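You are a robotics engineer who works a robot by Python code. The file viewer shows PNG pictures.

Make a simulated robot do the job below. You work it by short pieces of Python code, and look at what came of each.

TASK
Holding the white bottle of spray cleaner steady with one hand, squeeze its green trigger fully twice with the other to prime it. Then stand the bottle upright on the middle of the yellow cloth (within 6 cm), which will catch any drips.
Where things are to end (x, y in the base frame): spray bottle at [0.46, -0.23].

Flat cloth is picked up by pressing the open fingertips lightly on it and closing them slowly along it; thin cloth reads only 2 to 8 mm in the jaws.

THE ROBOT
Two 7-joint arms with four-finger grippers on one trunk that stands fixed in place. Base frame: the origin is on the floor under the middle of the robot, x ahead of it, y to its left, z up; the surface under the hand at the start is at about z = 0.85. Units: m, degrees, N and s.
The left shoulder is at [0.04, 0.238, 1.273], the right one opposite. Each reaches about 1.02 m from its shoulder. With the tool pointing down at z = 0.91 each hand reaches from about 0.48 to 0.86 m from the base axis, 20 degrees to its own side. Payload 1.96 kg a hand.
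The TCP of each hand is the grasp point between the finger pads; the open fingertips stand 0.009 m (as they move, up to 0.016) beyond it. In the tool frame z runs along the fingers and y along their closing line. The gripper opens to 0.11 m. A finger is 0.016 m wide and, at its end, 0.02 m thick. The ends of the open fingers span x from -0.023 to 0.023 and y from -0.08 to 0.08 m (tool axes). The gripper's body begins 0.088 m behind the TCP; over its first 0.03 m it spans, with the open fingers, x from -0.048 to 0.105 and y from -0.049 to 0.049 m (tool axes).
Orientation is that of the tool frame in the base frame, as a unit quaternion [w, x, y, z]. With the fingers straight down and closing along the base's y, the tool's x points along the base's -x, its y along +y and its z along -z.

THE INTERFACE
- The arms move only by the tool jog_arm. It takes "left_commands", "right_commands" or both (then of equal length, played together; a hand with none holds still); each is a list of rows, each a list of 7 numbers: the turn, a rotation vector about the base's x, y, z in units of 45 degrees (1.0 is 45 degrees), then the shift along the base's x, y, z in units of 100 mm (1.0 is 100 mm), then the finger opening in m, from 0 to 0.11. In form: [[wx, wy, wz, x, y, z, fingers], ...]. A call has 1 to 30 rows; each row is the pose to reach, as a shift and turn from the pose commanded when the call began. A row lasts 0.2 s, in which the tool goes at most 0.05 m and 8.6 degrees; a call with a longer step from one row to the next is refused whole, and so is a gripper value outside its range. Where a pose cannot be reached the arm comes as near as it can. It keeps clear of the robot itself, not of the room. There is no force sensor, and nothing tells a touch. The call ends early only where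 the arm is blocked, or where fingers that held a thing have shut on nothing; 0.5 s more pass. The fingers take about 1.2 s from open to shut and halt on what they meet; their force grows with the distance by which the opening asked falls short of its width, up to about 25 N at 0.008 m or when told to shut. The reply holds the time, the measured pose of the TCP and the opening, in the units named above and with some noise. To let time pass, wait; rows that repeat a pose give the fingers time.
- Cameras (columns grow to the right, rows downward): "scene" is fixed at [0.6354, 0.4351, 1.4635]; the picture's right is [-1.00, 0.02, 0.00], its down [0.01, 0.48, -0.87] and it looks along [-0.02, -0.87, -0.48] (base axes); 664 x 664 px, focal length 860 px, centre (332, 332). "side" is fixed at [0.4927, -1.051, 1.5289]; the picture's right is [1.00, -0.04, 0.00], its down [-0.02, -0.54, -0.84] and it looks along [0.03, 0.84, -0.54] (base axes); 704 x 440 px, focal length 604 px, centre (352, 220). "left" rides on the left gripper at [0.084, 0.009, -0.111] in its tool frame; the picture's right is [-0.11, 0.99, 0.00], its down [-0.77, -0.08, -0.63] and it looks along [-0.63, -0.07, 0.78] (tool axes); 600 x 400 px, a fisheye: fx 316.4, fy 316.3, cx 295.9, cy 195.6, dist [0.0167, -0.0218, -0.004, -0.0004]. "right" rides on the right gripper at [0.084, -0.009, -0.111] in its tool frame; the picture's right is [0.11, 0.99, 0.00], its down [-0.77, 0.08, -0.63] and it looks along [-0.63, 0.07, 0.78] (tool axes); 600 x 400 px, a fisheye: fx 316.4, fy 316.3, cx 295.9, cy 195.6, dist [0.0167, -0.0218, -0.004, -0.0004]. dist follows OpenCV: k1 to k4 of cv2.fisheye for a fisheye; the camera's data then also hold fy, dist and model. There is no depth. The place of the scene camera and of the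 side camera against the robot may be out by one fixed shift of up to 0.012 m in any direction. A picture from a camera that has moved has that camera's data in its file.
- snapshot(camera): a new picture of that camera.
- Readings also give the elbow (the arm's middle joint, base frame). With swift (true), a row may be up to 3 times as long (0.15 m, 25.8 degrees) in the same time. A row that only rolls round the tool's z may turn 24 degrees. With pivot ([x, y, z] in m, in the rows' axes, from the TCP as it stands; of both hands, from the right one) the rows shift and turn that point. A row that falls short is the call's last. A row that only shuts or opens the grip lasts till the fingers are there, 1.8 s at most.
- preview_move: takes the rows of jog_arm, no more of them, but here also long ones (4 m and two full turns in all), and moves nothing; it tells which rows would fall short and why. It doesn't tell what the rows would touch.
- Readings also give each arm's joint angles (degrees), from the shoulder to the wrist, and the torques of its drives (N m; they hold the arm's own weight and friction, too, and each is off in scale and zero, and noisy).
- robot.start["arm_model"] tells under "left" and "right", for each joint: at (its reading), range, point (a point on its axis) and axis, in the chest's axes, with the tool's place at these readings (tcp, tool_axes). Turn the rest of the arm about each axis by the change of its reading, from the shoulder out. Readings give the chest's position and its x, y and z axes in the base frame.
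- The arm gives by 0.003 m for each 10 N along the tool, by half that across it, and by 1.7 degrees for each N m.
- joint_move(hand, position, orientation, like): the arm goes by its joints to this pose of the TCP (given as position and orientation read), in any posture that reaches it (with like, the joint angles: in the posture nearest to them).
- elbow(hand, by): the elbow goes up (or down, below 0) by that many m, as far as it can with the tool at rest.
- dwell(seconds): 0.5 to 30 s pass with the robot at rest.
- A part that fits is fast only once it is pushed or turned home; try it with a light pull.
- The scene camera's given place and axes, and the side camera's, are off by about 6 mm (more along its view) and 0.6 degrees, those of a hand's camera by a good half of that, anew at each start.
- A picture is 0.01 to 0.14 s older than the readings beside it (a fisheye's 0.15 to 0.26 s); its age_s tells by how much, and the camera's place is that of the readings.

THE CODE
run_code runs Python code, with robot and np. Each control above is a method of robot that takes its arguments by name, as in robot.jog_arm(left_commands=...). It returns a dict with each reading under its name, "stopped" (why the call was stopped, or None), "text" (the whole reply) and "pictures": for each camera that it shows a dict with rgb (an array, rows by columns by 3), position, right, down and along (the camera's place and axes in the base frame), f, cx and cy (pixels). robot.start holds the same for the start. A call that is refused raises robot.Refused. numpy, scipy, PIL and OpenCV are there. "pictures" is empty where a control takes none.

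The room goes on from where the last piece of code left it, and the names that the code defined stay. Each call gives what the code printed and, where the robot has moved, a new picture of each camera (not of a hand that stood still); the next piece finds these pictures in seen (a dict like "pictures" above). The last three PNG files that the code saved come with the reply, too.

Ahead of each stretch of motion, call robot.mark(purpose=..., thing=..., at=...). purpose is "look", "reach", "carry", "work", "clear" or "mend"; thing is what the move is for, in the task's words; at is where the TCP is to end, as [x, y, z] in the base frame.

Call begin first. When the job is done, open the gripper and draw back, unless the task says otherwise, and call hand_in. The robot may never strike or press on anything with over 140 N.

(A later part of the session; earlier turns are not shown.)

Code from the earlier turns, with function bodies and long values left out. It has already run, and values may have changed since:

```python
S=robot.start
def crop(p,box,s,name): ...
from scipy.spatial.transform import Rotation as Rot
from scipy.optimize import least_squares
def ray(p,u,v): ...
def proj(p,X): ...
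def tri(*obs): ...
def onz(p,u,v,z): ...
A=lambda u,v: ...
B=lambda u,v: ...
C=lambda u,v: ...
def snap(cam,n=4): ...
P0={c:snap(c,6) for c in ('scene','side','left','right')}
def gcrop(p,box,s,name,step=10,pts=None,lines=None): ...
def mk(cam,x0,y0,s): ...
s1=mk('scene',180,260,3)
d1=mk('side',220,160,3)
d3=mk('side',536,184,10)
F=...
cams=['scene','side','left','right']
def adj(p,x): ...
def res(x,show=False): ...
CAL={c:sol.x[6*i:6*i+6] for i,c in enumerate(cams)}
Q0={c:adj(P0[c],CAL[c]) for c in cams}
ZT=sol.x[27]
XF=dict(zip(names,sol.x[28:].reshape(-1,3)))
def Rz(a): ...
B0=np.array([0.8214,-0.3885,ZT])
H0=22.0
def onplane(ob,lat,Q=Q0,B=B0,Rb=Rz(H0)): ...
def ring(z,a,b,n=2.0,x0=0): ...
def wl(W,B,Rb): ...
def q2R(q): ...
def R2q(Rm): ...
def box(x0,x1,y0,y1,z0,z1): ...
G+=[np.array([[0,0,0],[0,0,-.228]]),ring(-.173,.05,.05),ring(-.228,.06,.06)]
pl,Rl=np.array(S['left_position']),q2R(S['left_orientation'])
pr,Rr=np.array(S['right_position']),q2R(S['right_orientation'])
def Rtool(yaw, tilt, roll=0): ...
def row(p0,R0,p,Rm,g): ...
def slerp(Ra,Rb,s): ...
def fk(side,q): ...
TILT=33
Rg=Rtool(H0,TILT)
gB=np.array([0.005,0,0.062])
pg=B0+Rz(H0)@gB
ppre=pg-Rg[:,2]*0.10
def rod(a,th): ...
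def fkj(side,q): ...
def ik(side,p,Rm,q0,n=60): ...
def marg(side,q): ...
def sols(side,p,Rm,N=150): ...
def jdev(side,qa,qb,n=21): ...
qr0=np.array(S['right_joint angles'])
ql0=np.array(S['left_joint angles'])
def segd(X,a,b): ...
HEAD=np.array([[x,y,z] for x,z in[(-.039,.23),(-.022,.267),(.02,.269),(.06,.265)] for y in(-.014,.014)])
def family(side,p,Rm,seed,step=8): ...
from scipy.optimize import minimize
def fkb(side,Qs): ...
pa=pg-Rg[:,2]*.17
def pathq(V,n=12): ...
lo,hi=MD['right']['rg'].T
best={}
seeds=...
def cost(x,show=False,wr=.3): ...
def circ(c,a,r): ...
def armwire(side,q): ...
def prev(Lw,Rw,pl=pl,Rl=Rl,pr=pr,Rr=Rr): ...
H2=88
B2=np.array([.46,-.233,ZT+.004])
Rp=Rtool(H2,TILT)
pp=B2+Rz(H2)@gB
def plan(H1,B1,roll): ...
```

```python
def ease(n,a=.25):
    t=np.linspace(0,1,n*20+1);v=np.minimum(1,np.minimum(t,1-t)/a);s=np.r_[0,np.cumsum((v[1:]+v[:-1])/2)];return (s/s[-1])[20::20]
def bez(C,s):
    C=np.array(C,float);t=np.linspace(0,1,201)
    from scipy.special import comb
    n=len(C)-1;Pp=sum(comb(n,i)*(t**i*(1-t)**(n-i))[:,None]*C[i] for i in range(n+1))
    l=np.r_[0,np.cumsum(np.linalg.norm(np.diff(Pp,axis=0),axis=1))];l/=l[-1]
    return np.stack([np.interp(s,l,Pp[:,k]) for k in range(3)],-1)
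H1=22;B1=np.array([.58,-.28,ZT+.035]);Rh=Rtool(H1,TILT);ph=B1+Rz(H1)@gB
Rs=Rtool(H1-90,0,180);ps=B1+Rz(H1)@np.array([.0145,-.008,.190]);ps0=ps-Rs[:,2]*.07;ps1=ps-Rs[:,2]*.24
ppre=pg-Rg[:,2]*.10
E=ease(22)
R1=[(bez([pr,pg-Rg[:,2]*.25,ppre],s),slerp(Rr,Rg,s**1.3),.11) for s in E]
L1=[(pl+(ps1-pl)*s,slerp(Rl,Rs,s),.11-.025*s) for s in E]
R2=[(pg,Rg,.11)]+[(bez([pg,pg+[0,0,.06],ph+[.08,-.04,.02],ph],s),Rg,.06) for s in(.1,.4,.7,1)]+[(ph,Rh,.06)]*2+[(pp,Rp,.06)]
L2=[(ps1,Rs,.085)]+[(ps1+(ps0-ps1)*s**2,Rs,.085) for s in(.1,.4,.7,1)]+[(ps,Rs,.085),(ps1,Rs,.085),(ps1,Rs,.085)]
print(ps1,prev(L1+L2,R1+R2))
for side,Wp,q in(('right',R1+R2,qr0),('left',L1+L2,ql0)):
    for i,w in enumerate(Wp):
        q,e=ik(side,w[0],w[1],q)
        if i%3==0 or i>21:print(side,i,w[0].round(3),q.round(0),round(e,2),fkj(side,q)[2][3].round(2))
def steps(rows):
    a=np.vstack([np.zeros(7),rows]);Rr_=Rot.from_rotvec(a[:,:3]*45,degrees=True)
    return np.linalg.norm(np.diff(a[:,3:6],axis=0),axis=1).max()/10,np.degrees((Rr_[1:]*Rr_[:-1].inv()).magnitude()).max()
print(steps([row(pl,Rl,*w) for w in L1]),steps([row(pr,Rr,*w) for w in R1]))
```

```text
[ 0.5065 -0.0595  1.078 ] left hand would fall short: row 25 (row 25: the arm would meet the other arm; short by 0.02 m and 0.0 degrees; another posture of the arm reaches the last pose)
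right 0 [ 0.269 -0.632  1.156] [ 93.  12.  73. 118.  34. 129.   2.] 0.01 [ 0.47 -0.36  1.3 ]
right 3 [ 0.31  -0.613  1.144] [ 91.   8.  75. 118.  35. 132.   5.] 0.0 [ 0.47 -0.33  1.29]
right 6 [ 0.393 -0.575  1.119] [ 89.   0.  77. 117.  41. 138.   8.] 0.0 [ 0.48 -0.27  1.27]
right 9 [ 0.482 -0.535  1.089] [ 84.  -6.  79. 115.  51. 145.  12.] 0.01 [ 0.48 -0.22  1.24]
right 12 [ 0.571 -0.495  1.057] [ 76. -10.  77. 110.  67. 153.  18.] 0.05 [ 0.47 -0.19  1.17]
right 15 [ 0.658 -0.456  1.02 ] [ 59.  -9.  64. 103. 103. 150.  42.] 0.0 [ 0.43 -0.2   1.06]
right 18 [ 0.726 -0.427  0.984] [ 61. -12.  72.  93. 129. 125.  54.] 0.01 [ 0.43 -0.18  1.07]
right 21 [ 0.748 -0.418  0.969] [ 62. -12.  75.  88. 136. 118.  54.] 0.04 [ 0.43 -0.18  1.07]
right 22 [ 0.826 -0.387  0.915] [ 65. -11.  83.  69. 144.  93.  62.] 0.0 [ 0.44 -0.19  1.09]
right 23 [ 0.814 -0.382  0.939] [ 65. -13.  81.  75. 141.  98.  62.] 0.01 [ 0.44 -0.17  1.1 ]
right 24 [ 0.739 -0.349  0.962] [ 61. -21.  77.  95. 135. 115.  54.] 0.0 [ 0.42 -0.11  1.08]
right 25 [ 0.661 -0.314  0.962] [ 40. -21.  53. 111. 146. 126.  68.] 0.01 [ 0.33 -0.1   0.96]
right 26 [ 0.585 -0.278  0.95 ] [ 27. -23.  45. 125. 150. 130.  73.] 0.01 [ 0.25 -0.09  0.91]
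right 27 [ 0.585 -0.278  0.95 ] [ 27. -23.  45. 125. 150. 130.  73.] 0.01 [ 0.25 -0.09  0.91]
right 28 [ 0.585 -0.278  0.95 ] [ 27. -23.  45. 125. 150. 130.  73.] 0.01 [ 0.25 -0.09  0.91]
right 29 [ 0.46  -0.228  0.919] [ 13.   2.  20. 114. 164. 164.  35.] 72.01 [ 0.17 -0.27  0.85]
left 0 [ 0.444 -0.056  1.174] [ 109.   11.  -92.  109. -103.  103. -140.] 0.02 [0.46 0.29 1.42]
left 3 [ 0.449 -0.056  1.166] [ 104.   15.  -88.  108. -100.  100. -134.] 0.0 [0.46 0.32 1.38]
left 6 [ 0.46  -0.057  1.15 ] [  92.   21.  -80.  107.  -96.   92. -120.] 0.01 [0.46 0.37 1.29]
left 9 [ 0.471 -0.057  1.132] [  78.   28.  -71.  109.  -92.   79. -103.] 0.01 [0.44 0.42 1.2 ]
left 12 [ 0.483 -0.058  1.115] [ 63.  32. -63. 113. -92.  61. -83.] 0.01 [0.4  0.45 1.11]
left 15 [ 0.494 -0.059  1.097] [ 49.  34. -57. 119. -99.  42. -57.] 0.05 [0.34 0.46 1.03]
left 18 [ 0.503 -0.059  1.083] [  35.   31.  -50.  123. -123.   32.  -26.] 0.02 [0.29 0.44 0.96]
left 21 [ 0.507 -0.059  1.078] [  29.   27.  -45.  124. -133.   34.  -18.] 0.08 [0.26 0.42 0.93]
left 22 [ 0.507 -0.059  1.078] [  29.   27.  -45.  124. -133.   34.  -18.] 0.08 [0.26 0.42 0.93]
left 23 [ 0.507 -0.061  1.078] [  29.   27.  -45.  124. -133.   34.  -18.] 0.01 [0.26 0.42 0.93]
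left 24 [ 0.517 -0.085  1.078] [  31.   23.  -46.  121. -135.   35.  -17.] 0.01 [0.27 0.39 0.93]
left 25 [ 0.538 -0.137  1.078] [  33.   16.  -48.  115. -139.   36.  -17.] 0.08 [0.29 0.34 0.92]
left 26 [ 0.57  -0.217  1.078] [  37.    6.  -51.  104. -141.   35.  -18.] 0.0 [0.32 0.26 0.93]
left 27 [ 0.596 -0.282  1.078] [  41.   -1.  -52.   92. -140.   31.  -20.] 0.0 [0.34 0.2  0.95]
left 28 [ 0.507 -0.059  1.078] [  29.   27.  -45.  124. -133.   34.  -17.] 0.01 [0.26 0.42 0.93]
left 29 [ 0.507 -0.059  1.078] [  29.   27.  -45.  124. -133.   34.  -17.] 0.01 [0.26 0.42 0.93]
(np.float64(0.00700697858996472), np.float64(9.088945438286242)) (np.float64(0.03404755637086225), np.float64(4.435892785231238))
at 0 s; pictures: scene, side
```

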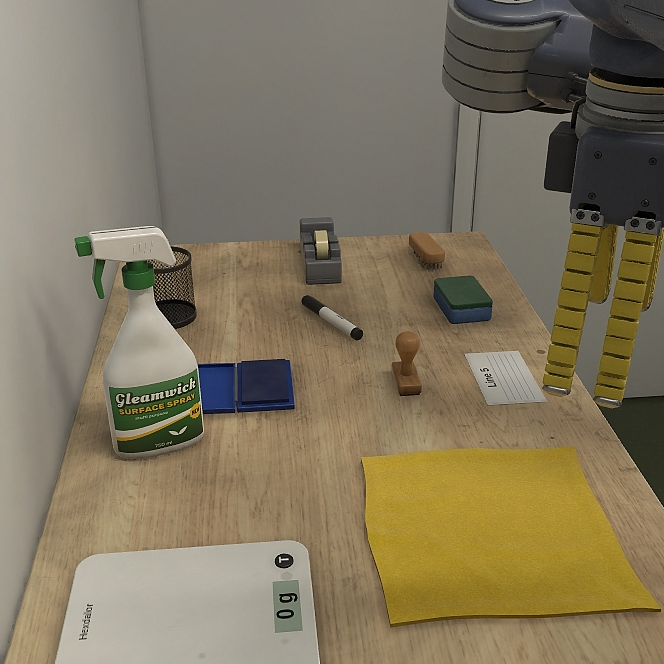

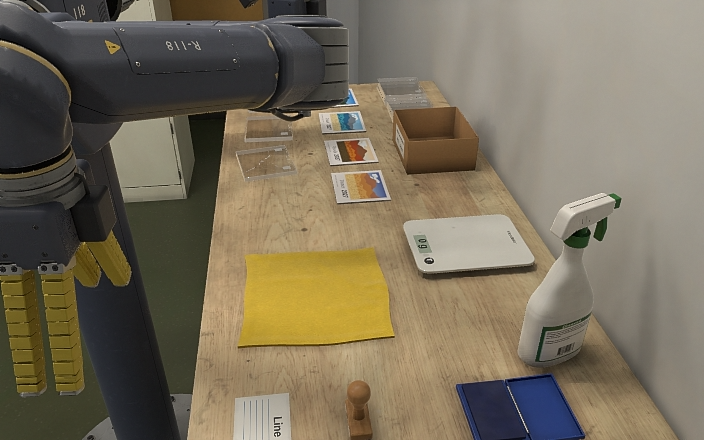

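```python
ps1=ps-Rs[:,2]*.26
for seed in([80,25,-100,124,0,-50,-50],[80,25,-100,124,-160,50,100]):
    for q in family('left',ps1,Rs,seed)[::2]:
        print(q.round(0),fkj('left',q)[2][3].round(2),np.round(jdev('left',ql0,q),3),'->',end=' ')
        for s in np.linspace(0,1,8): q,e=ik('left',ps1+(ps-ps1)*s,Rs,q)
        print(q.round(0),round(e,1),fkj('left',q)[2][3].round(2))
for pw in(1.3,2,3):
  for C1 in(pg-Rg[:,2]*.25,np.array([.62,-.55,1.10])):
    R1=[(bez([pr,C1,ppre],s),slerp(Rr,Rg,s**pw),.11) for s in E];q=qr0;print(pw,C1)
    for i,w in enumerate(R1+R2):
        q,e=ik('right',w[0],w[1],q)
        if i in(10,21,22,24,26,29):print('   ',i,q.round(0),round(e,2),fkj('right',q)[2][3].round(2))
for q in family('right',ppre,Rg,[81,-12,105,88,119,108,35])[:12:2]:
    print(q.round(0),fkj('right',q)[2][3].round(2),end=' -> ')
    for i,w in enumerate(R2):
        q,e=ik('right',w[0],w[1],q)
        if i in(0,4,7):print(q.round(0),fkj('right',q)[2][3].round(2),end=' ')
    print()
```

```text
03]
[  50.   41.  -74.  126.    6.  -15. -120.] [0.32 0.5  1.05] [0.119 3.445 1.078 1.197] -> [  59.    7.  -78.   92.    7.  -16. -120.] 0.0 [0.42 0.26 1.05]
[  53.   41.  -78.  126.   -4.  -15. -108.] [0.33 0.5  1.06] [0.111 3.117 1.078 1.179] -> [  61.    8.  -81.   92.   -3.  -16. -108.] 0.0 [0.43 0.26 1.06]
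[ 56.  41. -82. 126. -14. -16. -97.] [0.34 0.51 1.08] [0.104 2.815 1.078 1.174] -> [ 63.   8. -84.  92. -12. -17. -97.] 0.0 [0.44 0.27 1.08]
[ 59.  42. -86. 126. -24. -17. -85.] [0.34 0.51 1.09] [0.099 2.543 1.078 1.174] -> [ 66.   8. -88.  92. -20. -18. -85.] 0.0 [0.44 0.27 1.09]
[ 63.  42. -91. 126. -33. -20. -74.] [0.35 0.51 1.11] [0.095 2.308 1.078 1.174] -> [ 69.   8. -92.  92. -27. -20. -73.] 0.0 [0.45 0.27 1.11]
[ 68.  42. -97. 126. -41. -23. -63.] [0.37 0.51 1.14] [0.092 2.123 1.078 1.174] -> [ 72.   8. -96.  92. -33. -23. -62.] 0.0 [0.46 0.27 1.13]
[  73.   41. -104.  126.  -46.  -28.  -52.] [0.38 0.5  1.16] [0.089 1.999 1.078 1.174] -> [  76.    7. -101.   92.  -38.  -27.  -51.] 0.0 [0.47 0.26 1.16]
[  80.   39. -112.  126.  -50.  -34.  -43.] [0.39 0.49 1.2 ] [0.088 1.939 1.078 1.174] -> [  80.    6. -107.   92.  -40.  -31.  -42.] 0.0 [0.47 0.26 1.19]
[  86.   37. -121.  126.  -52.  -42.  -34.] [0.41 0.48 1.23] [0.089 1.942 1.078 1.174] -> [  84.    5. -113.   92.  -41.  -37.  -32.] 0.0 [0.48 0.24 1.22]
[  93.   33. -130.  126.  -51.  -50.  -26.] [0.43 0.46 1.27] [0.093 2.004 1.078 1.174] -> [  89.    2. -120.   92.  -41.  -43.  -23.] 0.0 [0.48 0.23 1.25]
[  98.   28. -138.  126.  -50.  -59.  -19.] [0.44 0.43 1.31] [0.1   2.122 1.07  1.174] -> [  94.   -1. -126.   92.  -39.  -49.  -15.] 0.0 [0.48 0.21 1.28]
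[ 103.   23. -145.  126.  -47.  -68.  -12.] [0.45 0.39 1.34] [0.11  2.294 1.063 1.174] -> [  98.   -4. -133.   92.  -36.  -56.   -7.] 0.0 [0.48 0.18 1.31]
[  11.  -23.    7.  126. -157.  112.  -87.] [0.15 0.07 0.88] [0.193 4.884 1.078 1.25 ] -> [  24.  -23.  -22.   92. -148.   63.  -65.] 0.0 [0.23 0.05 0.92]
[  11.  -19.    3.  126. -152.  106.  -81.] [0.15 0.1  0.87] [0.185 4.643 1.078 1.236] -> [  24.  -23.  -22.   92. -148.   63.  -65.] 0.0 [0.23 0.05 0.92]
[  11.  -12.   -2.  126. -146.   96.  -73.] [0.15 0.14 0.85] [0.173 4.29  1.078 1.216] -> [  24.  -23.  -22.   92. -148.   63.  -65.] 0.0 [0.23 0.05 0.92]
[  11.   -6.   -7.  126. -141.   87.  -65.] [0.16 0.19 0.85] [0.16  3.919 1.078 1.197] -> [  24.  -23.  -22.   92. -148.   63.  -65.] 0.0 [0.23 0.05 0.92]
[  12.    1.  -13.  126. -136.   77.  -57.] [0.17 0.24 0.85] [0.147 3.542 1.078 1.178] -> [  25.  -21.  -24.   92. -147.   61.  -62.] 0.0 [0.24 0.06 0.92]
[  14.    8.  -19.  126. -133.   67.  -50.] [0.18 0.29 0.85] [0.135 3.169 1.078 1.174] -> [  28.  -16.  -30.   92. -143.   54.  -54.] 0.0 [0.26 0.1  0.91]
[  17.   15.  -25.  126. -130.   57.  -42.] [0.2  0.34 0.87] [0.123 2.816 1.078 1.174] -> [  31.  -11.  -36.   92. -140.   47.  -45.] 0.0 [0.28 0.13 0.92]
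[  21.   21.  -32.  126. -128.   48.  -34.] [0.21 0.38 0.89] [0.114 2.501 1.078 1.174] -> [  34.   -7.  -42.   92. -139.   41.  -36.] 0.0 [0.31 0.16 0.93]
[  25.   26.  -39.  126. -129.   39.  -25.] [0.23 0.42 0.92] [0.104 2.241 1.078 1.174] -> [  38.   -3.  -48.   92. -139.   35.  -27.] 0.0 [0.33 0.19 0.94]
[  30.   31.  -46.  126. -131.   31.  -16.] [0.25 0.44 0.94] [0.094 2.048 1.078 1.174] -> [  42.   -1.  -54.   92. -140.   30.  -18.] 0.0 [0.35 0.21 0.95]
[  34.   34.  -53.  126. -136.   25.   -5.] [0.27 0.46 0.97] [0.087 1.93  1.078 1.174] -> [  45.    2.  -59.   92. -144.   26.   -8.] 0.0 [0.37 0.22 0.97]
[  38.   36.  -59.  126. -144.   21.    7.] [0.28 0.48 0.99] [0.081 1.885 1.078 1.174] -> [  48.    4.  -64.   92. -149.   22.    4.] 0.0 [0.38 0.24 0.99]
[  42.   38.  -63.  126. -152.   18.   18.] [0.3  0.49 1.01] [0.079 1.904 1.078 1.174] -> [  51.    5.  -68.   92. -156.   19.   15.] 0.0 [0.39 0.25 1.01]
[  45.   39.  -67.  126. -162.   17.   30.] [0.31 0.49 1.03] [0.08  1.973 1.078 1.174] -> [  54.    6.  -71.   92. -163.   18.   26.] 0.0 [0.4  0.25 1.02]
1.3 [ 0.6316 -0.4652  1.0511]
    10 [ 82.  -8.  79. 114.  55. 148.  13.] 0.02 [ 0.48 -0.21  1.22]
    21 [ 62. -12.  75.  88. 136. 118.  54.] 0.04 [ 0.43 -0.18  1.07]
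    22 [ 65. -11.  83.  69. 144.  93.  62.] 0.0 [ 0.44 -0.19  1.09]
    24 [ 61. -21.  77.  95. 135. 115.  54.] 0.0 [ 0.42 -0.11  1.08]
    26 [ 27. -23.  45. 125. 150. 130.  73.] 0.01 [ 0.25 -0.09  0.91]
    29 [ 13.   2.  20. 114. 164. 164.  35.] 72.01 [ 0.17 -0.27  0.85]
1.3 [ 0.62 -0.55  1.1 ]
    10 [ 83.  -4.  77. 107.  55. 149.  16.] 0.02 [ 0.48 -0.24  1.22]
    21 [ 61. -12.  75.  88. 136. 118.  55.] 0.03 [ 0.43 -0.18  1.07]
    22 [ 65. -11.  82.  69. 144.  93.  63.] 0.0 [ 0.44 -0.19  1.09]
    24 [ 61. -21.  76.  95. 136. 115.  55.] 0.0 [ 0.42 -0.11  1.07]
    26 [ 27. -23.  45. 125. 150. 130.  73.] 0.01 [ 0.25 -0.09  0.91]
    29 [ 13.   2.  20. 114. 164. 164.  35.] 72.01 [ 0.17 -0.27  0.85]
2 [ 0.6316 -0.4652  1.0511]
    10 [ 79.  -8.  73. 110.  50. 148.  21.] 0.01 [ 0.48 -0.21  1.2 ]
    21 [ 57. -11.  69.  88. 141. 118.  59.] 0.05 [ 0.42 -0.18  1.05]
    22 [ 62. -10.  77.  69. 147.  94.  66.] 0.0 [ 0.43 -0.19  1.07]
    24 [ 57. -20.  71.  95. 139. 116.  59.] 0.0 [ 0.4  -0.12  1.05]
    26 [ 27. -23.  45. 125. 150. 130.  73.] 0.06 [ 0.25 -0.09  0.91]
    29 [ 13.   2.  20. 114. 164. 164.  35.] 72.01 [ 0.17 -0.27  0.85]
2 [ 0.62 -0.55  1.1 ]
    10 [ 80.  -4.  72. 103.  50. 149.  23.] 0.02 [ 0.48 -0.24  1.21]
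    21 [ 58. -11.  69.  88. 140. 118.  59.] 0.05 [ 0.42 -0.18  1.05]
    22 [ 62. -10.  77.  69. 147.  94.  66.] 0.0 [ 0.43 -0.19  1.07]
    24 [ 57. -20.  71.  95. 139. 115.  59.] 0.0 [ 0.4  -0.12  1.05]
    26 [ 27. -23.  45. 125. 150. 130.  73.] 0.06 [ 0.25 -0.09  0.91]
    29 [ 13.   2.  20. 114. 164. 164.  35.] 72.01 [ 0.17 -0.27  0.85]
3 [ 0.6316 -0.4652  1.0511]
    10 [ 77.  -9.  70. 106.  45. 147.  26.] 0.01 [ 0.47 -0.2   1.19]
    21 [ 54.  -9.  63.  88. 145. 118.  64.] 0.09 [ 0.41 -0.19  1.02]
    22 [ 59. -10.  72.  69. 151.  94.  69.] 0.0 [ 0.43 -0.2   1.06]
    24 [ 53. -19.  65.  95. 143. 116.  64.] 0.0 [ 0.39 -0.13  1.03]
    26 [ 27. -23.  45. 125. 150. 130.  73.] 0.0 [ 0.25 -0.09  0.91]
    29 [ 13.   2.  20. 114. 164. 164.  35.] 72.01 [ 0.17 -0.27  0.85]
3 [ 0.62 -0.55  1.1 ]
    10 [ 79.  -4.  69.  99.  45. 149.  28.] 0.01 [ 0.48 -0.24  1.2 ]
    21 [ 54.  -9.  63.  88. 146. 118.  65.] 0.09 [ 0.4  -0.2   1.02]
    22 [ 59. -10.  71.  69. 151.  94.  70.] 0.0 [ 0.43 -0.2   1.06]
    24 [ 53. -18.  64.  95. 143. 116.  64.] 0.0 [ 0.39 -0.13  1.03]
    26 [ 27. -23.  45. 125. 150. 130.  73.] 0.0 [ 0.25 -0.09  0.91]
    29 [ 13.   2.  20. 114. 164. 164.  35.] 72.01 [ 0.17 -0.27  0.85]
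[105.   5. 146.  88. 107.  77.  19.] [ 0.47 -0.3   1.36] -> [ 95.   3. 147.  69. 113.  66.  32.] [ 0.48 -0.28  1.28] [104. -14. 147. 125. 115. 107.  -9.] [ 0.47 -0.15  1.35] [100.  -5. 145. 111.  52. 112. -45.] [ 0.48 -0.22  1.33] 
[100.  -1. 137.  88. 109.  86.  22.] [ 0.48 -0.26  1.33] -> [ 91.  -1. 137.  69. 117.  73.  36.] [ 0.48 -0.25  1.26] [103. -15. 146. 125. 115. 108.  -8.] [ 0.47 -0.14  1.34] [100.  -5. 144. 111.  52. 114. -46.] [ 0.48 -0.22  1.32] 
[ 95.  -6. 127.  88. 112.  94.  26.] [ 0.48 -0.22  1.29] -> [ 87.  -5. 127.  69. 121.  78.  40.] [ 0.48 -0.23  1.23] [ 96. -23. 135. 125. 114. 117.  -1.] [ 0.46 -0.09  1.29] [ 95. -11. 137. 111.  48. 128. -54.] [ 0.48 -0.18  1.29] 
[ 88. -10. 116.  88. 115. 102.  30.] [ 0.48 -0.19  1.25] -> [ 83.  -8. 117.  69. 125.  83.  44.] [ 0.48 -0.21  1.2 ] [ 96. -23. 135. 125. 114. 117.  -1.] [ 0.46 -0.09  1.3 ] [ 95. -11. 137. 111.  49. 127. -54.] [ 0.48 -0.18  1.29] 
[ 81. -12. 105.  88. 119. 108.  35.] [ 0.47 -0.18  1.2 ] -> [ 78. -10. 107.  69. 130.  87.  49.] [ 0.47 -0.19  1.17] [ 96. -23. 135. 125. 114. 117.  -1.] [ 0.46 -0.09  1.29] [ 95. -11. 137. 111.  48. 128. -54.] [ 0.48 -0.18  1.29] 
[ 74. -13.  94.  88. 124. 113.  41.] [ 0.46 -0.17  1.15] -> [ 73. -11.  98.  69. 135.  90.  53.] [ 0.46 -0.19  1.14] [ 96. -23. 135. 125. 114. 117.  -1.] [ 0.46 -0.09  1.3 ] [ 95. -11. 137. 111.  49. 127. -54.] [ 0.48 -0.18  1.29]
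at 0 s; pictures: none, as the robot has not moved
```

```python
T=lambda *o:tri(*[(Q0[c],u,v) for c,u,v in o])
print('pad top',T(s1(327,419),d1(724,674)),T(s1(185,425),d1(851,662)))
gB=np.array([0.005,0,0.064]);pg=B0+Rz(H0)@gB;ph=B1+Rz(H1)@gB
ppre=pg-Rg[:,2]*.13
fam=family('right',ppre,Rg,[100,0,137,92,109,86,22]);qa=min(fam,key=lambda q:abs(q[2]-143));print(qa.round(1),jdev('right',qr0,qa))
p,Rm,pts=fkb('right',np.linspace(qr0,qa,11))
for i in range(11):print(p[i].round(3),Rm[i][:,2].round(2),'cam',(p[i]+Rm[i]@[.11,0,-.1]).round(3),'el',pts[i,3].round(2))
for q in family('left',ps0,Rs,[80,15,-107,105,-45,-32,-42])[10::3]: print(q.round(0),fkj('left',q)[2][3].round(2),np.round(jdev('left',ql0,q),3))
for dz in(0,.005,.01,.015,.02):
    Lw,Rw=plan(22,B1,180);Lw=Lw[:9];Rw=Rw[:9];Lw[-1]=(Lw[-1][0]-[0,0,dz],)+Lw[-1][1:]
    print(dz,prev(Lw,Rw))
```

```text
pad top (array([ 0.67  , -0.4579,  0.8628]), array([0.0002, 0.0002])) (array([ 0.7302, -0.4544,  0.8636]), array([0.0016, 0.0016]))
[105.8   2.9 141.   93.1 105.   84.3  17.2] (np.float64(0.09355796832443561), np.float64(1.0820419440063664), np.float64(0.977322749471949), np.float64(1.15710594787709))
[ 0.267 -0.635  1.157] [-0. -0. -1.] cam [ 0.157 -0.635  1.257] el [ 0.46 -0.36  1.3 ]
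[ 0.299 -0.641  1.125] [ 0.06  0.03 -1.  ] cam [ 0.184 -0.655  1.217] el [ 0.47 -0.36  1.31]
[ 0.336 -0.641  1.092] [ 0.14  0.06 -0.99] cam [ 0.216 -0.668  1.175] el [ 0.47 -0.35  1.32]
[ 0.378 -0.635  1.062] [ 0.21  0.1  -0.97] cam [ 0.254 -0.673  1.134] el [ 0.47 -0.34  1.32]
[ 0.425 -0.623  1.035] [ 0.3   0.13 -0.95] cam [ 0.296 -0.67   1.093] el [ 0.47 -0.34  1.33]
[ 0.474 -0.604  1.011] [ 0.39  0.17 -0.91] cam [ 0.343 -0.658  1.056] el [ 0.47 -0.33  1.33]
[ 0.525 -0.579  0.994] [ 0.47  0.2  -0.86] cam [ 0.392 -0.638  1.022] el [ 0.47 -0.32  1.34]
[ 0.578 -0.547  0.982] [ 0.56  0.24 -0.79] cam [ 0.443 -0.61   0.994] el [ 0.47 -0.31  1.35]
[ 0.629 -0.511  0.977] [ 0.64  0.27 -0.72] cam [ 0.494 -0.573  0.973] el [ 0.47 -0.3   1.35]
[ 0.678 -0.471  0.979] [ 0.71  0.3  -0.63] cam [ 0.544 -0.53   0.958] el [ 0.47 -0.29  1.36]
[ 0.725 -0.427  0.988] [ 0.78  0.31 -0.54] cam [ 0.592 -0.481  0.95 ] el [ 0.47 -0.28  1.37]
[  57.   16.  -78.  104.    4.  -19. -116.] [0.41 0.33 1.04] [0.166 2.09  1.078 1.206]
[ 62.  17. -84. 104. -10. -20. -98.] [0.42 0.33 1.07] [0.149 1.878 1.078 1.178]
[ 67.  17. -90. 104. -22. -22. -80.] [0.44 0.34 1.1 ] [0.132 1.696 1.078 1.174]
[ 73.  16. -98. 104. -33. -27. -61.] [0.45 0.33 1.14] [0.115 1.553 1.078 1.174]
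[  80.   15. -108.  104.  -39.  -35.  -44.] [0.47 0.32 1.19] [0.103 1.463 1.078 1.174]
[  89.   11. -120.  104.  -40.  -45.  -28.] [0.48 0.29 1.25] [0.098 1.437 1.078 1.174]
[  97.    5. -131.  104.  -38.  -57.  -14.] [0.48 0.25 1.3 ] [0.102 1.472 1.078 1.174]
[ 104.   -2. -142.  104.  -32.  -69.   -0.] [0.47 0.2  1.35] [0.113 1.563 1.066 1.174]
0 left hand would fall short: row 5 (row 5: the arm would meet the other arm; short by 0.057 m and 37.0 degrees; another posture of the arm reaches the last pose)
0.005 left hand would fall short: row 5 (row 5: the arm would meet the other arm; short by 0.057 m and 37.0 degrees; another posture of the arm reaches the last pose)
0.01 left hand would fall short: row 5 (row 5: the arm would meet the other arm; short by 0.057 m and 37.0 degrees; another posture of the arm reaches the last pose)
0.015 left hand would fall short: row 5 (row 5: the arm would meet the other arm; short by 0.057 m and 37.0 degrees; another posture of the arm reaches the last pose)
0.02 left hand would fall short: row 5 (row 5: the arm would meet the other arm; short by 0.057 m and 37.0 degrees; another posture of the arm reaches the last pose)
at 0 s; pictures: scene, side
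```

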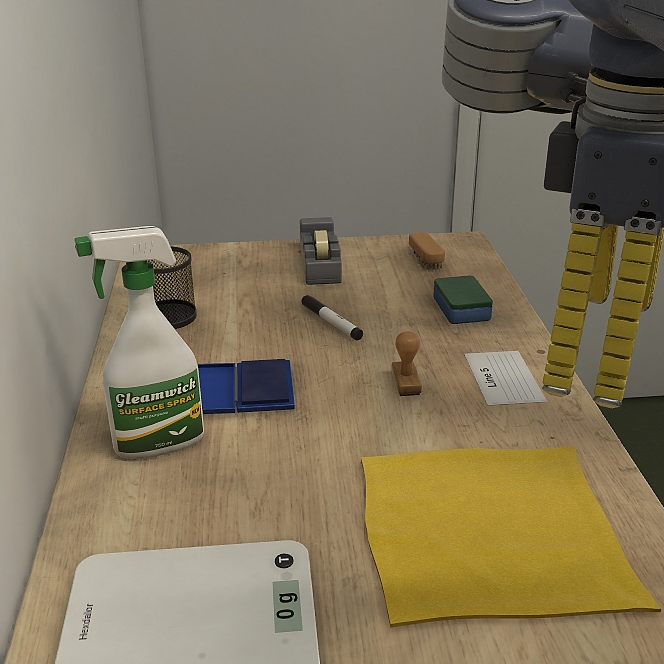

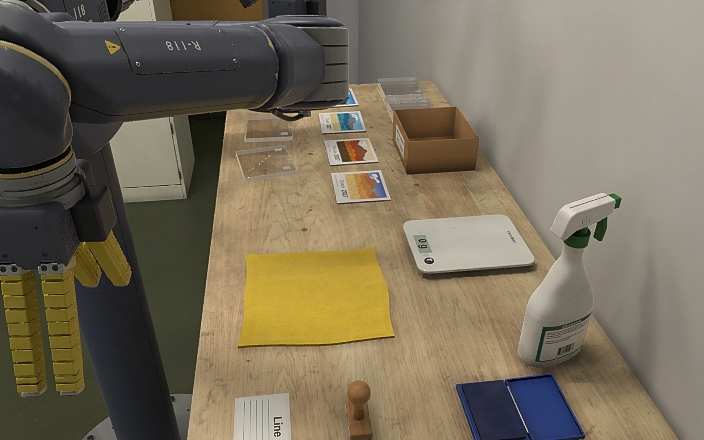

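```python
ppre=pg-Rg[:,2]*.14+[0,0,.015]
fam=family('right',ppre,Rg,[100,0,137,92,109,86,22],step=4);qa=min(fam,key=lambda q:abs(q[2]-141));print(qa.round(1),jdev('right',qr0,qa))
fl=lambda a:[float(v) for v in a]
robot.mark(purpose='reach',thing='white bottle of spray cleaner',at=fl(pg))
r=robot.joint_move(hand='right',position=fl(ppre),orientation=R2q(Rg),like=fl(qa))
print(r['text'],ppre,R2q(Rg))
```

```text
[108.2   2.8 140.1  95.4 103.2  85.3  16.9] (np.float64(0.0909513363302865), np.float64(1.081971894367039), np.float64(0.9939610040647691), np.float64(1.15710594787709))
time: 2.9
left_position: [0.4434, -0.0557, 1.1748]
left_orientation: [-0.001, 0.218, 0.976, -0.001]
left_grip_width: 0.1101
left_joint angles: [109.6, 10.8, -92.2, 109.2, -103.3, 102.8, -140.1]
left_joint torques: [30.89, -0.81, 10.9, -6.21, 0.03, 0.25, -0.12]
left_elbow: [0.4544, 0.2905, 1.4203]
right_position: [0.7173, -0.4304, 1.0081]
right_orientation: [0.469, -0.169, 0.862, 0.091]
right_grip_width: 0.11
right_joint angles: [106.9, 1.3, 137.9, 95.4, 103.4, 87.9, 17.4]
right_joint torques: [46.17, -2.72, -9.91, -4.03, 0.53, 1.16, -0.09]
right_elbow: [0.4701, -0.2716, 1.379]
chest position: [-0.0005, -0.0009, 1.2728]
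chest axes: [[1.0, 0.0, 0.0], [0.0, 1.0, 0.0], [0.0, 0.0, 1.0]] [ 0.7172 -0.4306  1.0082] [0.4683920098910185, -0.1676862103867454, 0.8626707670679734, 0.09104618368025347]
at 3 s; pictures: scene, right, side
```

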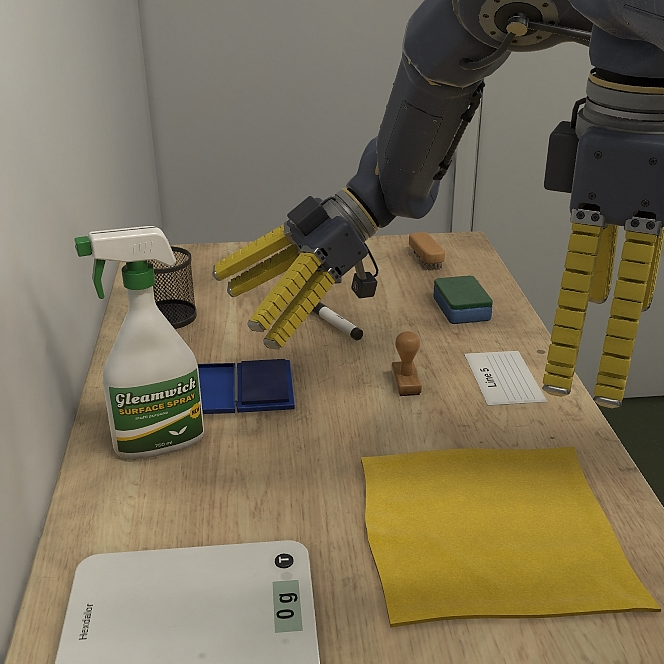

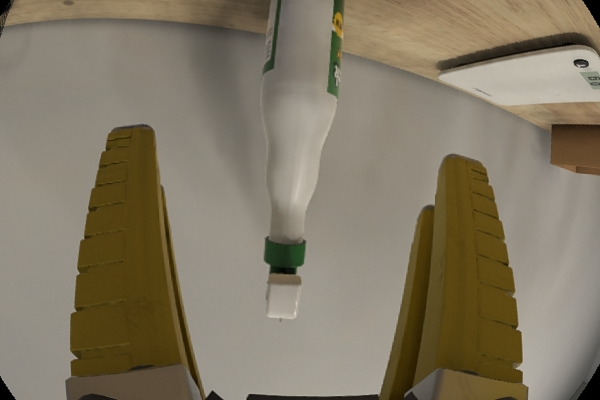

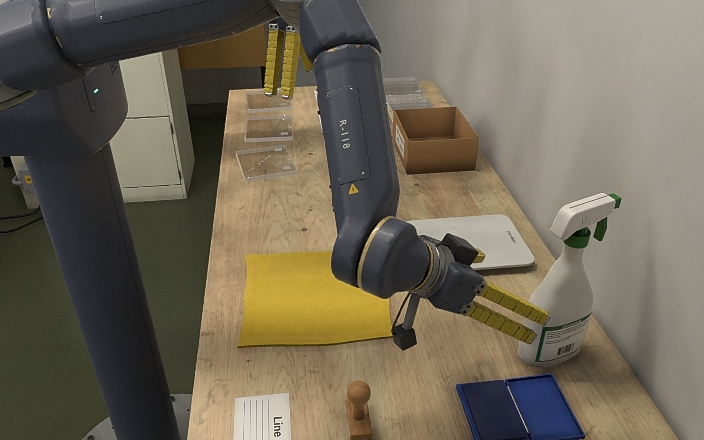

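```python
def pose(r,s): return np.array(r[s+'_position']),q2R(r[s+'_orientation'])
def cal(p,c,r):
    x=CAL[c]
    if c in('left','right'):
        M=pose(r,c)[1]@pose(S,c)[1].T;x=np.r_[M@x[:3],M@x[3:]]
    return adj(p,x)
def look(r,cs=('scene','side','left','right')): return {c:cal(snap(c,4),c,r) for c in cs}
Q1=look(r,('scene','side','right'));r_pre=r
prof=lambda pts,y:np.array([[x/1e3,y,z/1e3] for x,z in pts+pts[:1]])
headp=[(42.3,247.4),(11,238.3),(-17,236.2),(-34.2,225.5),(-39,230.4),(-28,260),(-20,266),(42,269)]
trigp=[(40.3,243.4),(45.5,219.5),(43.5,201),(41,198.4),(37.7,201.4),(38.9,219.7),(31.5,241.3)]
W=[ring(0.006,.052,.03,2.6),ring(.06,.052,.03,2.6),ring(.098,.052,.03,2.6),ring(.18,.0135,.0135),ring(.205,.0165,.0165),ring(.223,.0165,.0165)]+[prof(headp,y) for y in(.014,-.014)]+[prof(trigp,y) for y in(.007,-.007)]
p1,R1_=pose(r,'right')
gcrop(Q1['right'],(60,0,540,400),2,'a.png',0,lines=wl(W,B0,Rz(H0))+wl(G[6:10],p1,R1_))
gcrop(Q1['scene'],(190,160,420,370),5,'b.png',0,lines=wl(G[:11],p1,R1_))
gcrop(Q1['side'],(370,200,570,370),5,'c.png',0,lines=wl(G[:11],p1,R1_))
```

```text
at 3 s; pictures: a.png, b.png, c.png
```

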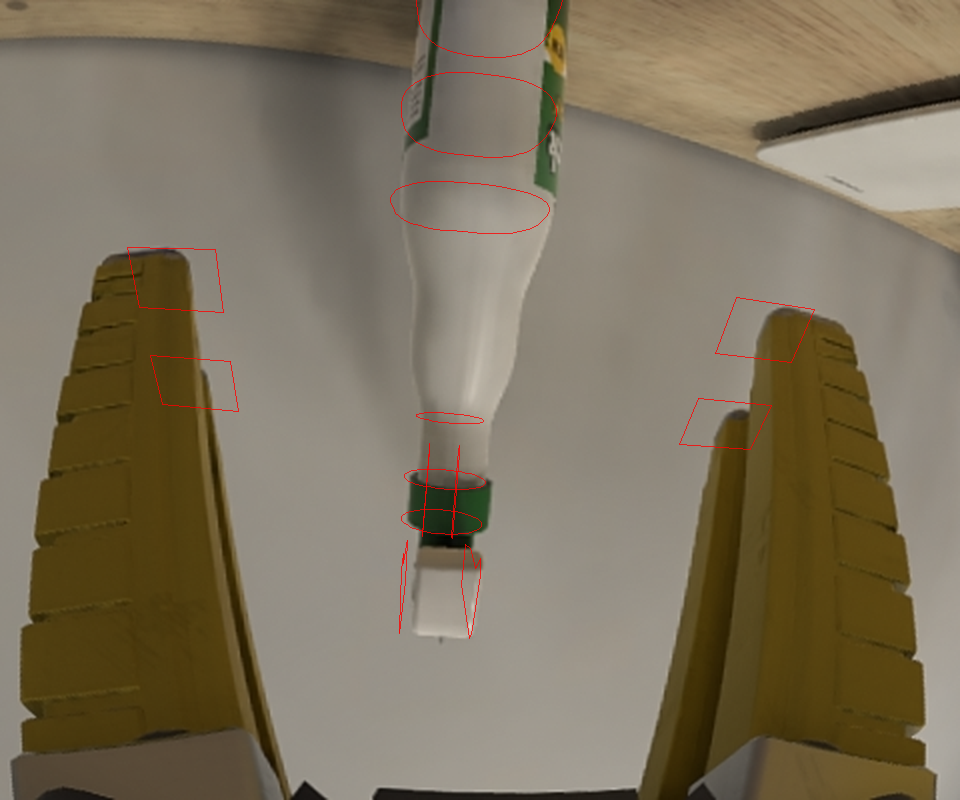

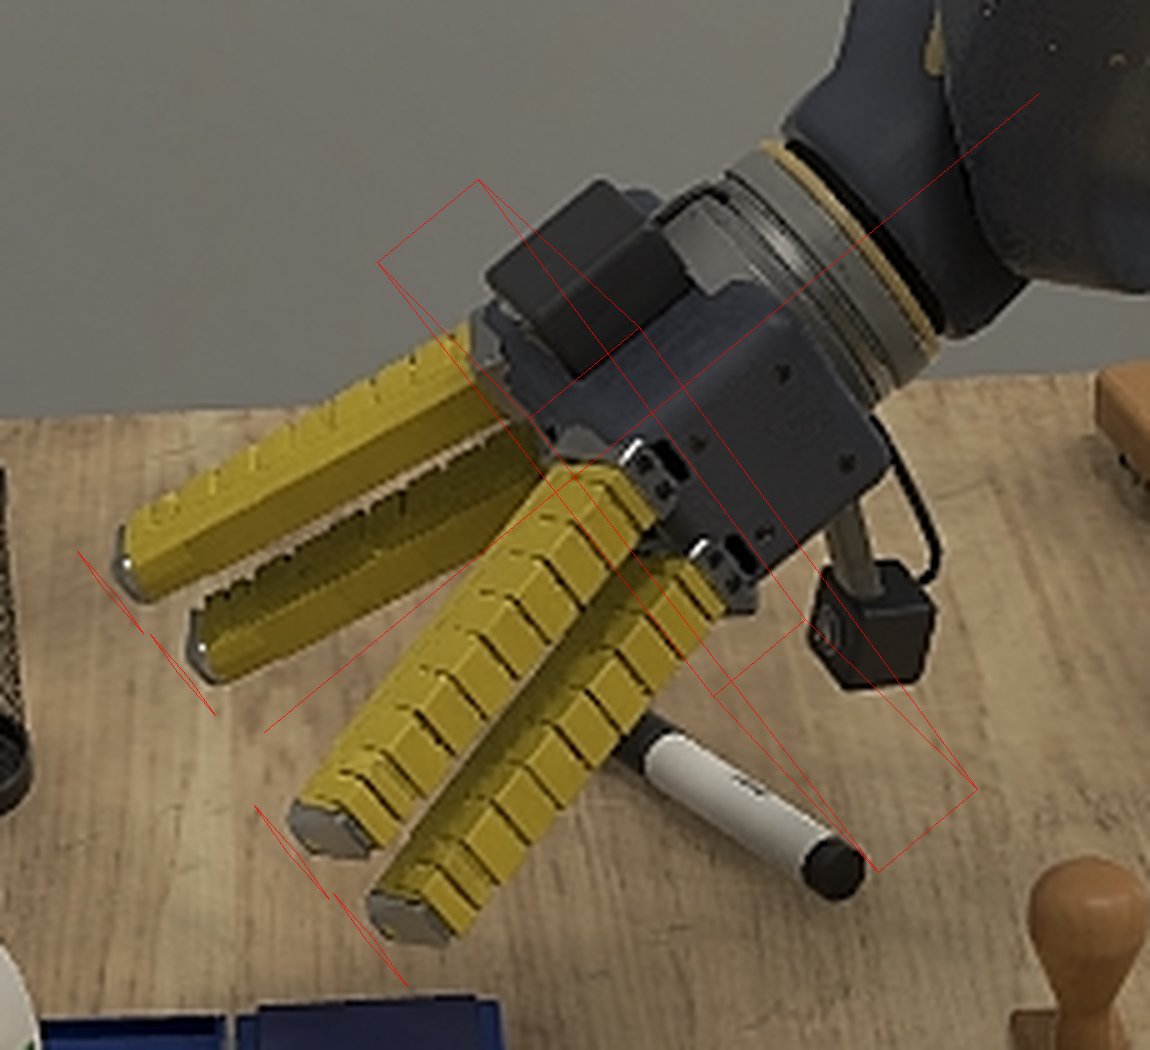

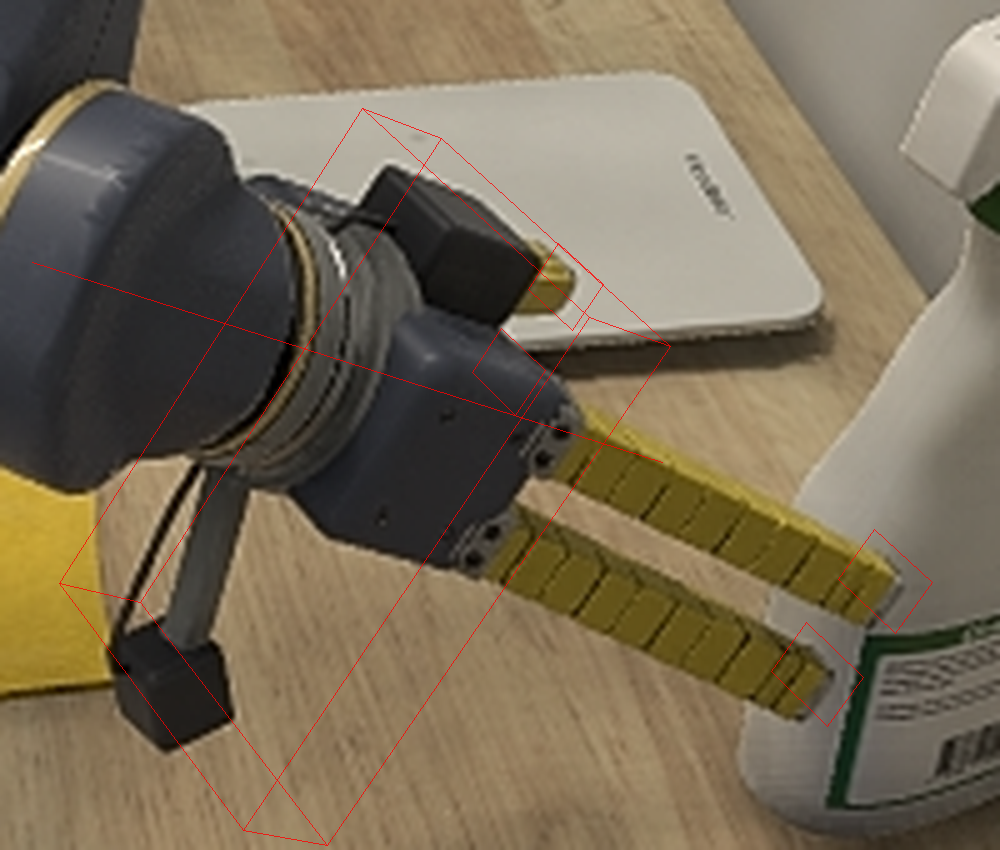

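```python
VIEW={'scene':(P0['scene'],'scene',S),'side':(P0['side'],'side',S),'left':(P0['left'],'left',S),'right':(P0['right'],'right',S),'right1':(snap('right',1),'right',r_pre)}
sa=mk('scene',430,0,3);da=mk('side',0,0,3);sb=mk('scene',190,160,5);db=mk('side',370,200,5);rb=mk('right1',60,0,2);la=mk('left',0,0,2)
# tool features: name, hand, reading, sx, sy, obs
TF=[('far','left',S,-1,1,sa(504,465)),('far','left',S,1,1,sa(668,485)),('near','left',S,-1,1,sa(486,588)),('near','left',S,1,1,sa(645,609)),
('far','right',S,-1,-1,da(106,682)),('near','right',S,1,-1,da(14,768)),('near','right',S,-1,-1,da(135,766)),
('far','right',r_pre,-1,1,sb(782,374)),('far','right',r_pre,1,1,sb(848,464)),('near','right',r_pre,-1,1,sb(699,443)),('near','right',r_pre,1,1,sb(766,534)),
('far','right',r_pre,-1,-1,db(448,416)),('far','right',r_pre,1,-1,db(382,518)),('near','right',r_pre,-1,-1,db(517,438)),('near','right',r_pre,1,-1,db(451,541)),
('bi','right',r_pre,1,-1,rb(240,729)),('bi','right',r_pre,1,1,rb(760,737)),('bi','left',S,1,-1,la(333,697)),('bi','left',S,1,1,la(787,686)),
('bo','right',r_pre,1,-1,rb(12,758)),('bo','right',r_pre,1,1,rb(937,773)),('bo','left',S,1,-1,la(165,737)),('bo','left',S,1,1,la(1005,720)),
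('tip','right',r_pre,1,-1,rb(103,262)),('tip','right',r_pre,1,1,rb(838,322)),('tip','left',S,1,-1,la(240,328)),('tip','left',S,1,1,la(938,263))]
T0={'far':[.014,.04,-.125],'near':[.014,.04,-.1],'bi':[.024,.024,-.08],'bo':[.024,.04,-.087],'tip':[.022,.08,0]}
F['colB']=(None,F['colB'][1][:2]+[rb(451,480)])
F['T']=(None,F['T'][1][:3]+[('right1',581,63)])
F['tail']=(None,[d3(203,512),rb(449,559)])
def bundle(show=True):
    global CAL,ZT,XF,TFX
    names=list(F);tn=list(T0)
    def views(x):
        o={}
        for k,(p,c,rr) in VIEW.items():
            xx=x[6*cams.index(c):][:6]
            if c in('left','right'): M=MM[k];xx=np.r_[M@xx[:3],M@xx[3:]]
            o[k]=adj(p,xx)
        return o
    MM={k:pose(rr,c)[1]@pose(S,c)[1].T for k,(p,c,rr) in VIEW.items() if c in('left','right')}
    PS=[pose(t[2],t[1]) for t in TF]
    v0=views(np.zeros(24));X0=np.array([tri(*[(v0[c],u,v) for c,u,v in F[n][1]])[0] for n in names])
    def res(x,show=False):
        cs=views(x);sh=x[24:27];zt=x[27];X=x[28:].reshape(-1,3);r=[]
        for i in range(4):
            if i<2: r+=list((x[6*i:6*i+3]-sh)/0.005)+list(x[6*i+3:6*i+6]/np.radians(.45))
            else: r+=list(x[6*i:6*i+3]/0.0025)+list(x[6*i+3:6*i+6]/np.radians(.27))
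        r+=list(sh/0.006)
        for n,Xi in zip(names,X):
            e=[]
            for c,u,v in F[n][1]: e+=list((proj(cs[c],Xi)[0]-[u,v])/0.5)
            if F[n][0] is not None: e.append((Xi[2]-zt-F[n][0])/0.0004)
            if show and (np.abs(e).max()>2 or Xi[2]>1): print(n,Xi,np.round(e,1))
            r+=e
        for (n,h,rr,sx,sy,(c,u,v)),(p,Rm) in zip(TF,PS):
            Xt=X[len(names)+tn.index(n)];e=(proj(cs[c],p+Rm@(Xt*[sx,sy,1]))[0]-[u,v])/(0.7 if c in('scene','side') else 2.0)
            if show and np.abs(e).max()>1.5: print(n,h,c,e.round(1))
            r+=list(e)
        return np.array(r)
    s=least_squares(res,np.r_[np.zeros(27),.85,X0.ravel(),np.ravel([T0[n] for n in tn])],loss='soft_l1',x_scale=0.01)
    res(s.x,show);CAL={c:s.x[6*i:6*i+6] for i,c in enumerate(cams)};ZT=s.x[27];X=s.x[28:].reshape(-1,3)
    XF=dict(zip(names,X));TFX=dict(zip(tn,X[len(names):]));print(s.x[:24].reshape(4,6),ZT,TFX)
bundle()
print('cloth',np.mean([XF['cl%d'%i] for i in(1,2,3,4)],0))
d=XF['seamF']-XF['seamB'];print(np.degrees(np.arctan2(d[1],d[0])))
B0=np.r_[XF['colB'][:2],ZT]
Q1=look(r,('scene','side','right'))
gcrop(Q1['right'],(200,0,400,340),3,'a.png',0,lines=wl(W,B0,Rz(H0)))
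gcrop(Q1['scene'],(60,210,230,470),4,'b.png',0,lines=wl(W,B0,Rz(H0)))
gcrop(Q1['side'],(500,180,640,380),5,'c.png',0,lines=wl(W,B0,Rz(H0)))
```

```text
cl4 [ 0.5706 -0.104   0.8559] [ 0.6  0.1  0.8  2.4 -0.6  0.2 -0.8  0.1]
cal1 [0.5042 0.0654 0.8543] [-0.2 -0.2  0.7  0.6  2.2  0.4]
seamF [ 0.86   -0.3704  1.1209] [ 0.2  0.1  0.3 -0.2]
seamB [ 0.8005 -0.3947  1.1176] [ 0.5  0.3  0.6 -0.3]
trig [ 0.8602 -0.3708  1.0508] [-0.5 -0.7 -1.   0.6  0.4 -0.2]
colB [ 0.8217 -0.3847  1.057 ] [-0.2 -0.5 -3.1 -3.1 -0.5 -1.1]
tail [ 0.7889 -0.3979  1.0776] [0. 0. 0. 0.]
[[-0.0082  0.0016 -0.0084  0.0035 -0.0038  0.0065]
 [ 0.0007  0.0028  0.0013 -0.0009  0.0039 -0.0051]
 [-0.0005  0.0016  0.0007 -0.0014 -0.0019 -0.0009]
 [ 0.0035  0.0001 -0.0063  0.0036  0.0019 -0.0017]] 0.8519911898860562 {'far': array([ 0.0143,  0.0461, -0.1352]), 'near': array([ 0.0144,  0.0467, -0.1117]), 'bi': array([ 0.0344,  0.0209, -0.0888]), 'bo': array([ 0.0344,  0.04  , -0.0964]), 'tip': array([ 0.029 ,  0.0723, -0.0082])}
cloth [ 0.4557 -0.2319  0.856 ]
22.165725730369683
at 3 s; pictures: a.png, b.png, c.png
```

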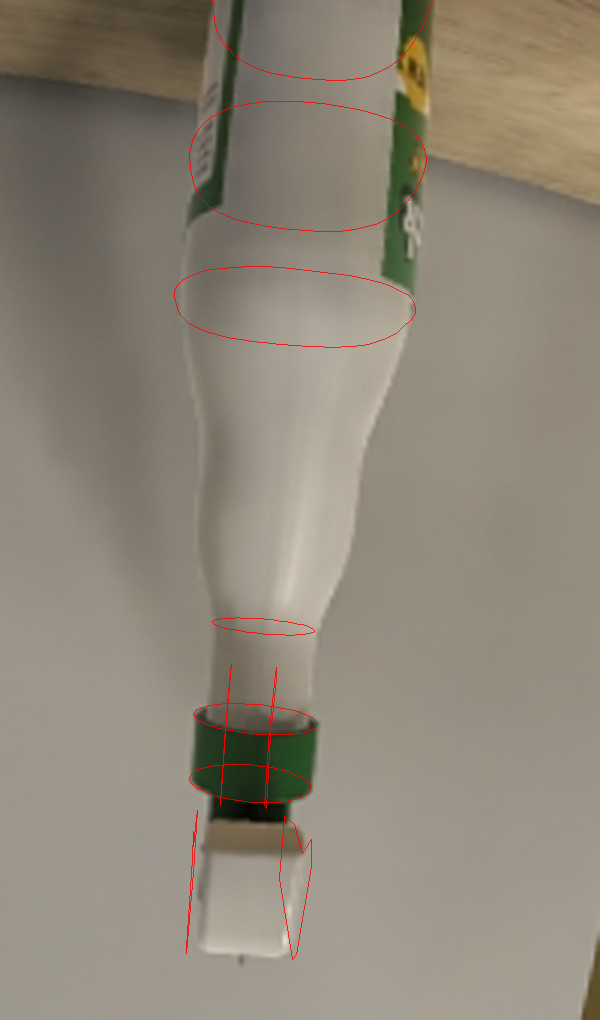

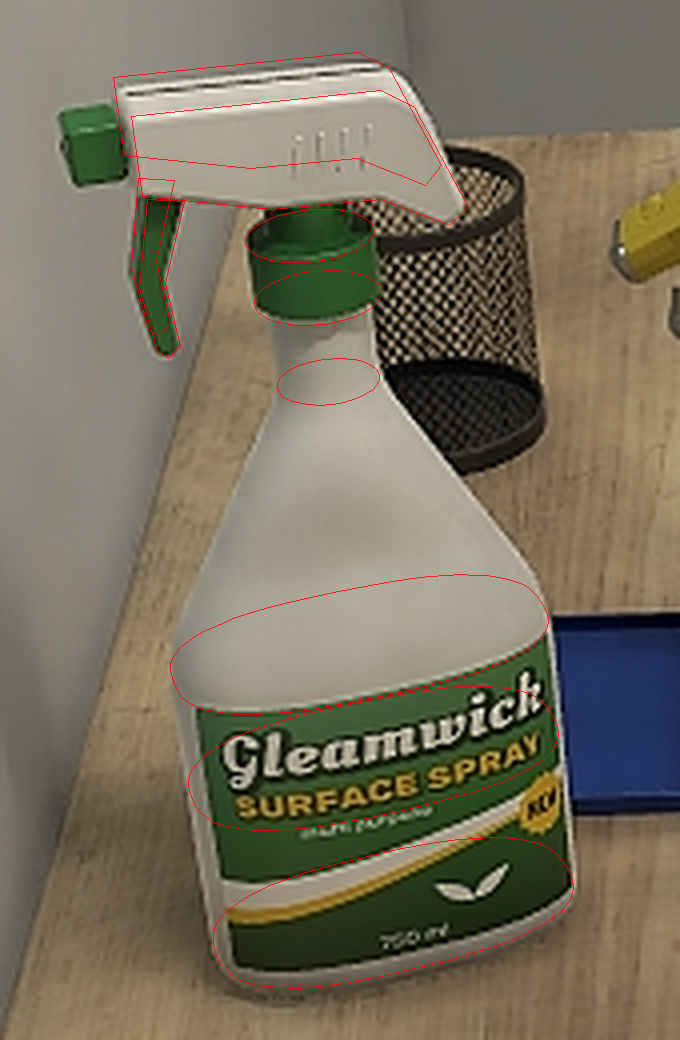

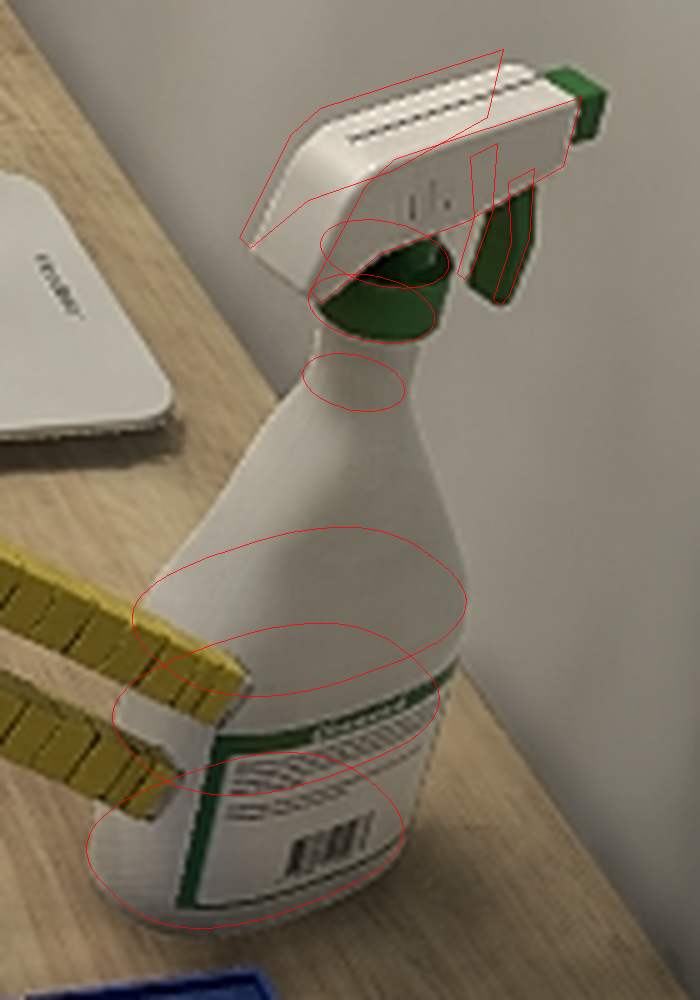

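```python
B0=np.array([.8225,-.3843,ZT]);Rg0=Rg.copy()
TILT=31;gB=np.array([.009,0,.061]);Rg=Rtool(H0,TILT);pg=B0+Rz(H0)@gB
CMD={'right':(ppre,Rg0),'left':(pl,Rl)}
def go(L=None,R=None,dry=False):
    kw={}
    if L: kw['left_commands']=[row(*CMD['left'],*w) for w in L]
    if R: kw['right_commands']=[row(*CMD['right'],*w) for w in R]
    t=robot.preview_move(**kw)['text']
    if dry or t!='every row is in reach':
        print('preview:',t,[steps(v) for v in kw.values()]);return None
    r=robot.jog_arm(**kw);print(r['stopped']);print(r['text'])
    if L: CMD['left']=L[-1][:2]
    if R: CMD['right']=R[-1][:2]
    return r
Rw=[(bez([ppre,pg-Rg[:,2]*.08,pg],s),slerp(Rg0,Rg,s),.11) for s in ease(10,.3)]+[(pg,Rg,0.0)]
robot.mark(purpose='reach',thing='white bottle of spray cleaner',at=fl(pg))
r=go(R=Rw);print(pg)
```

```text
None
time: 7.0
left_position: [0.4434, -0.0556, 1.1749]
left_orientation: [-0.001, 0.218, 0.976, -0.001]
left_grip_width: 0.1101
left_joint angles: [109.6, 10.8, -92.2, 109.2, -103.3, 102.8, -140.1]
left_joint torques: [31.74, -0.5, 10.9, -6.15, 0.01, 0.4, -0.18]
left_elbow: [0.4544, 0.2905, 1.4203]
right_position: [0.8307, -0.3818, 0.9131]
right_orientation: [0.483, -0.168, 0.854, 0.095]
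right_grip_width: 0.0554
right_joint angles: [84.7, -6.2, 123.0, 67.9, 124.8, 81.0, 40.4]
right_joint torques: [47.79, 0.33, -10.66, -2.65, 0.47, 0.58, -0.18]
right_elbow: [0.483, -0.2182, 1.2133]
right joints allow a turn about the tool's z of: [140.0, -250.0]
chest position: [-0.0006, -0.0009, 1.2728]
chest axes: [[1.0, 0.0, 0.0001], [0.0, 1.0, 0.0], [-0.0001, 0.0, 1.0]]
[ 0.8308 -0.3809  0.913 ]
at 7 s; pictures: scene, right, side
```

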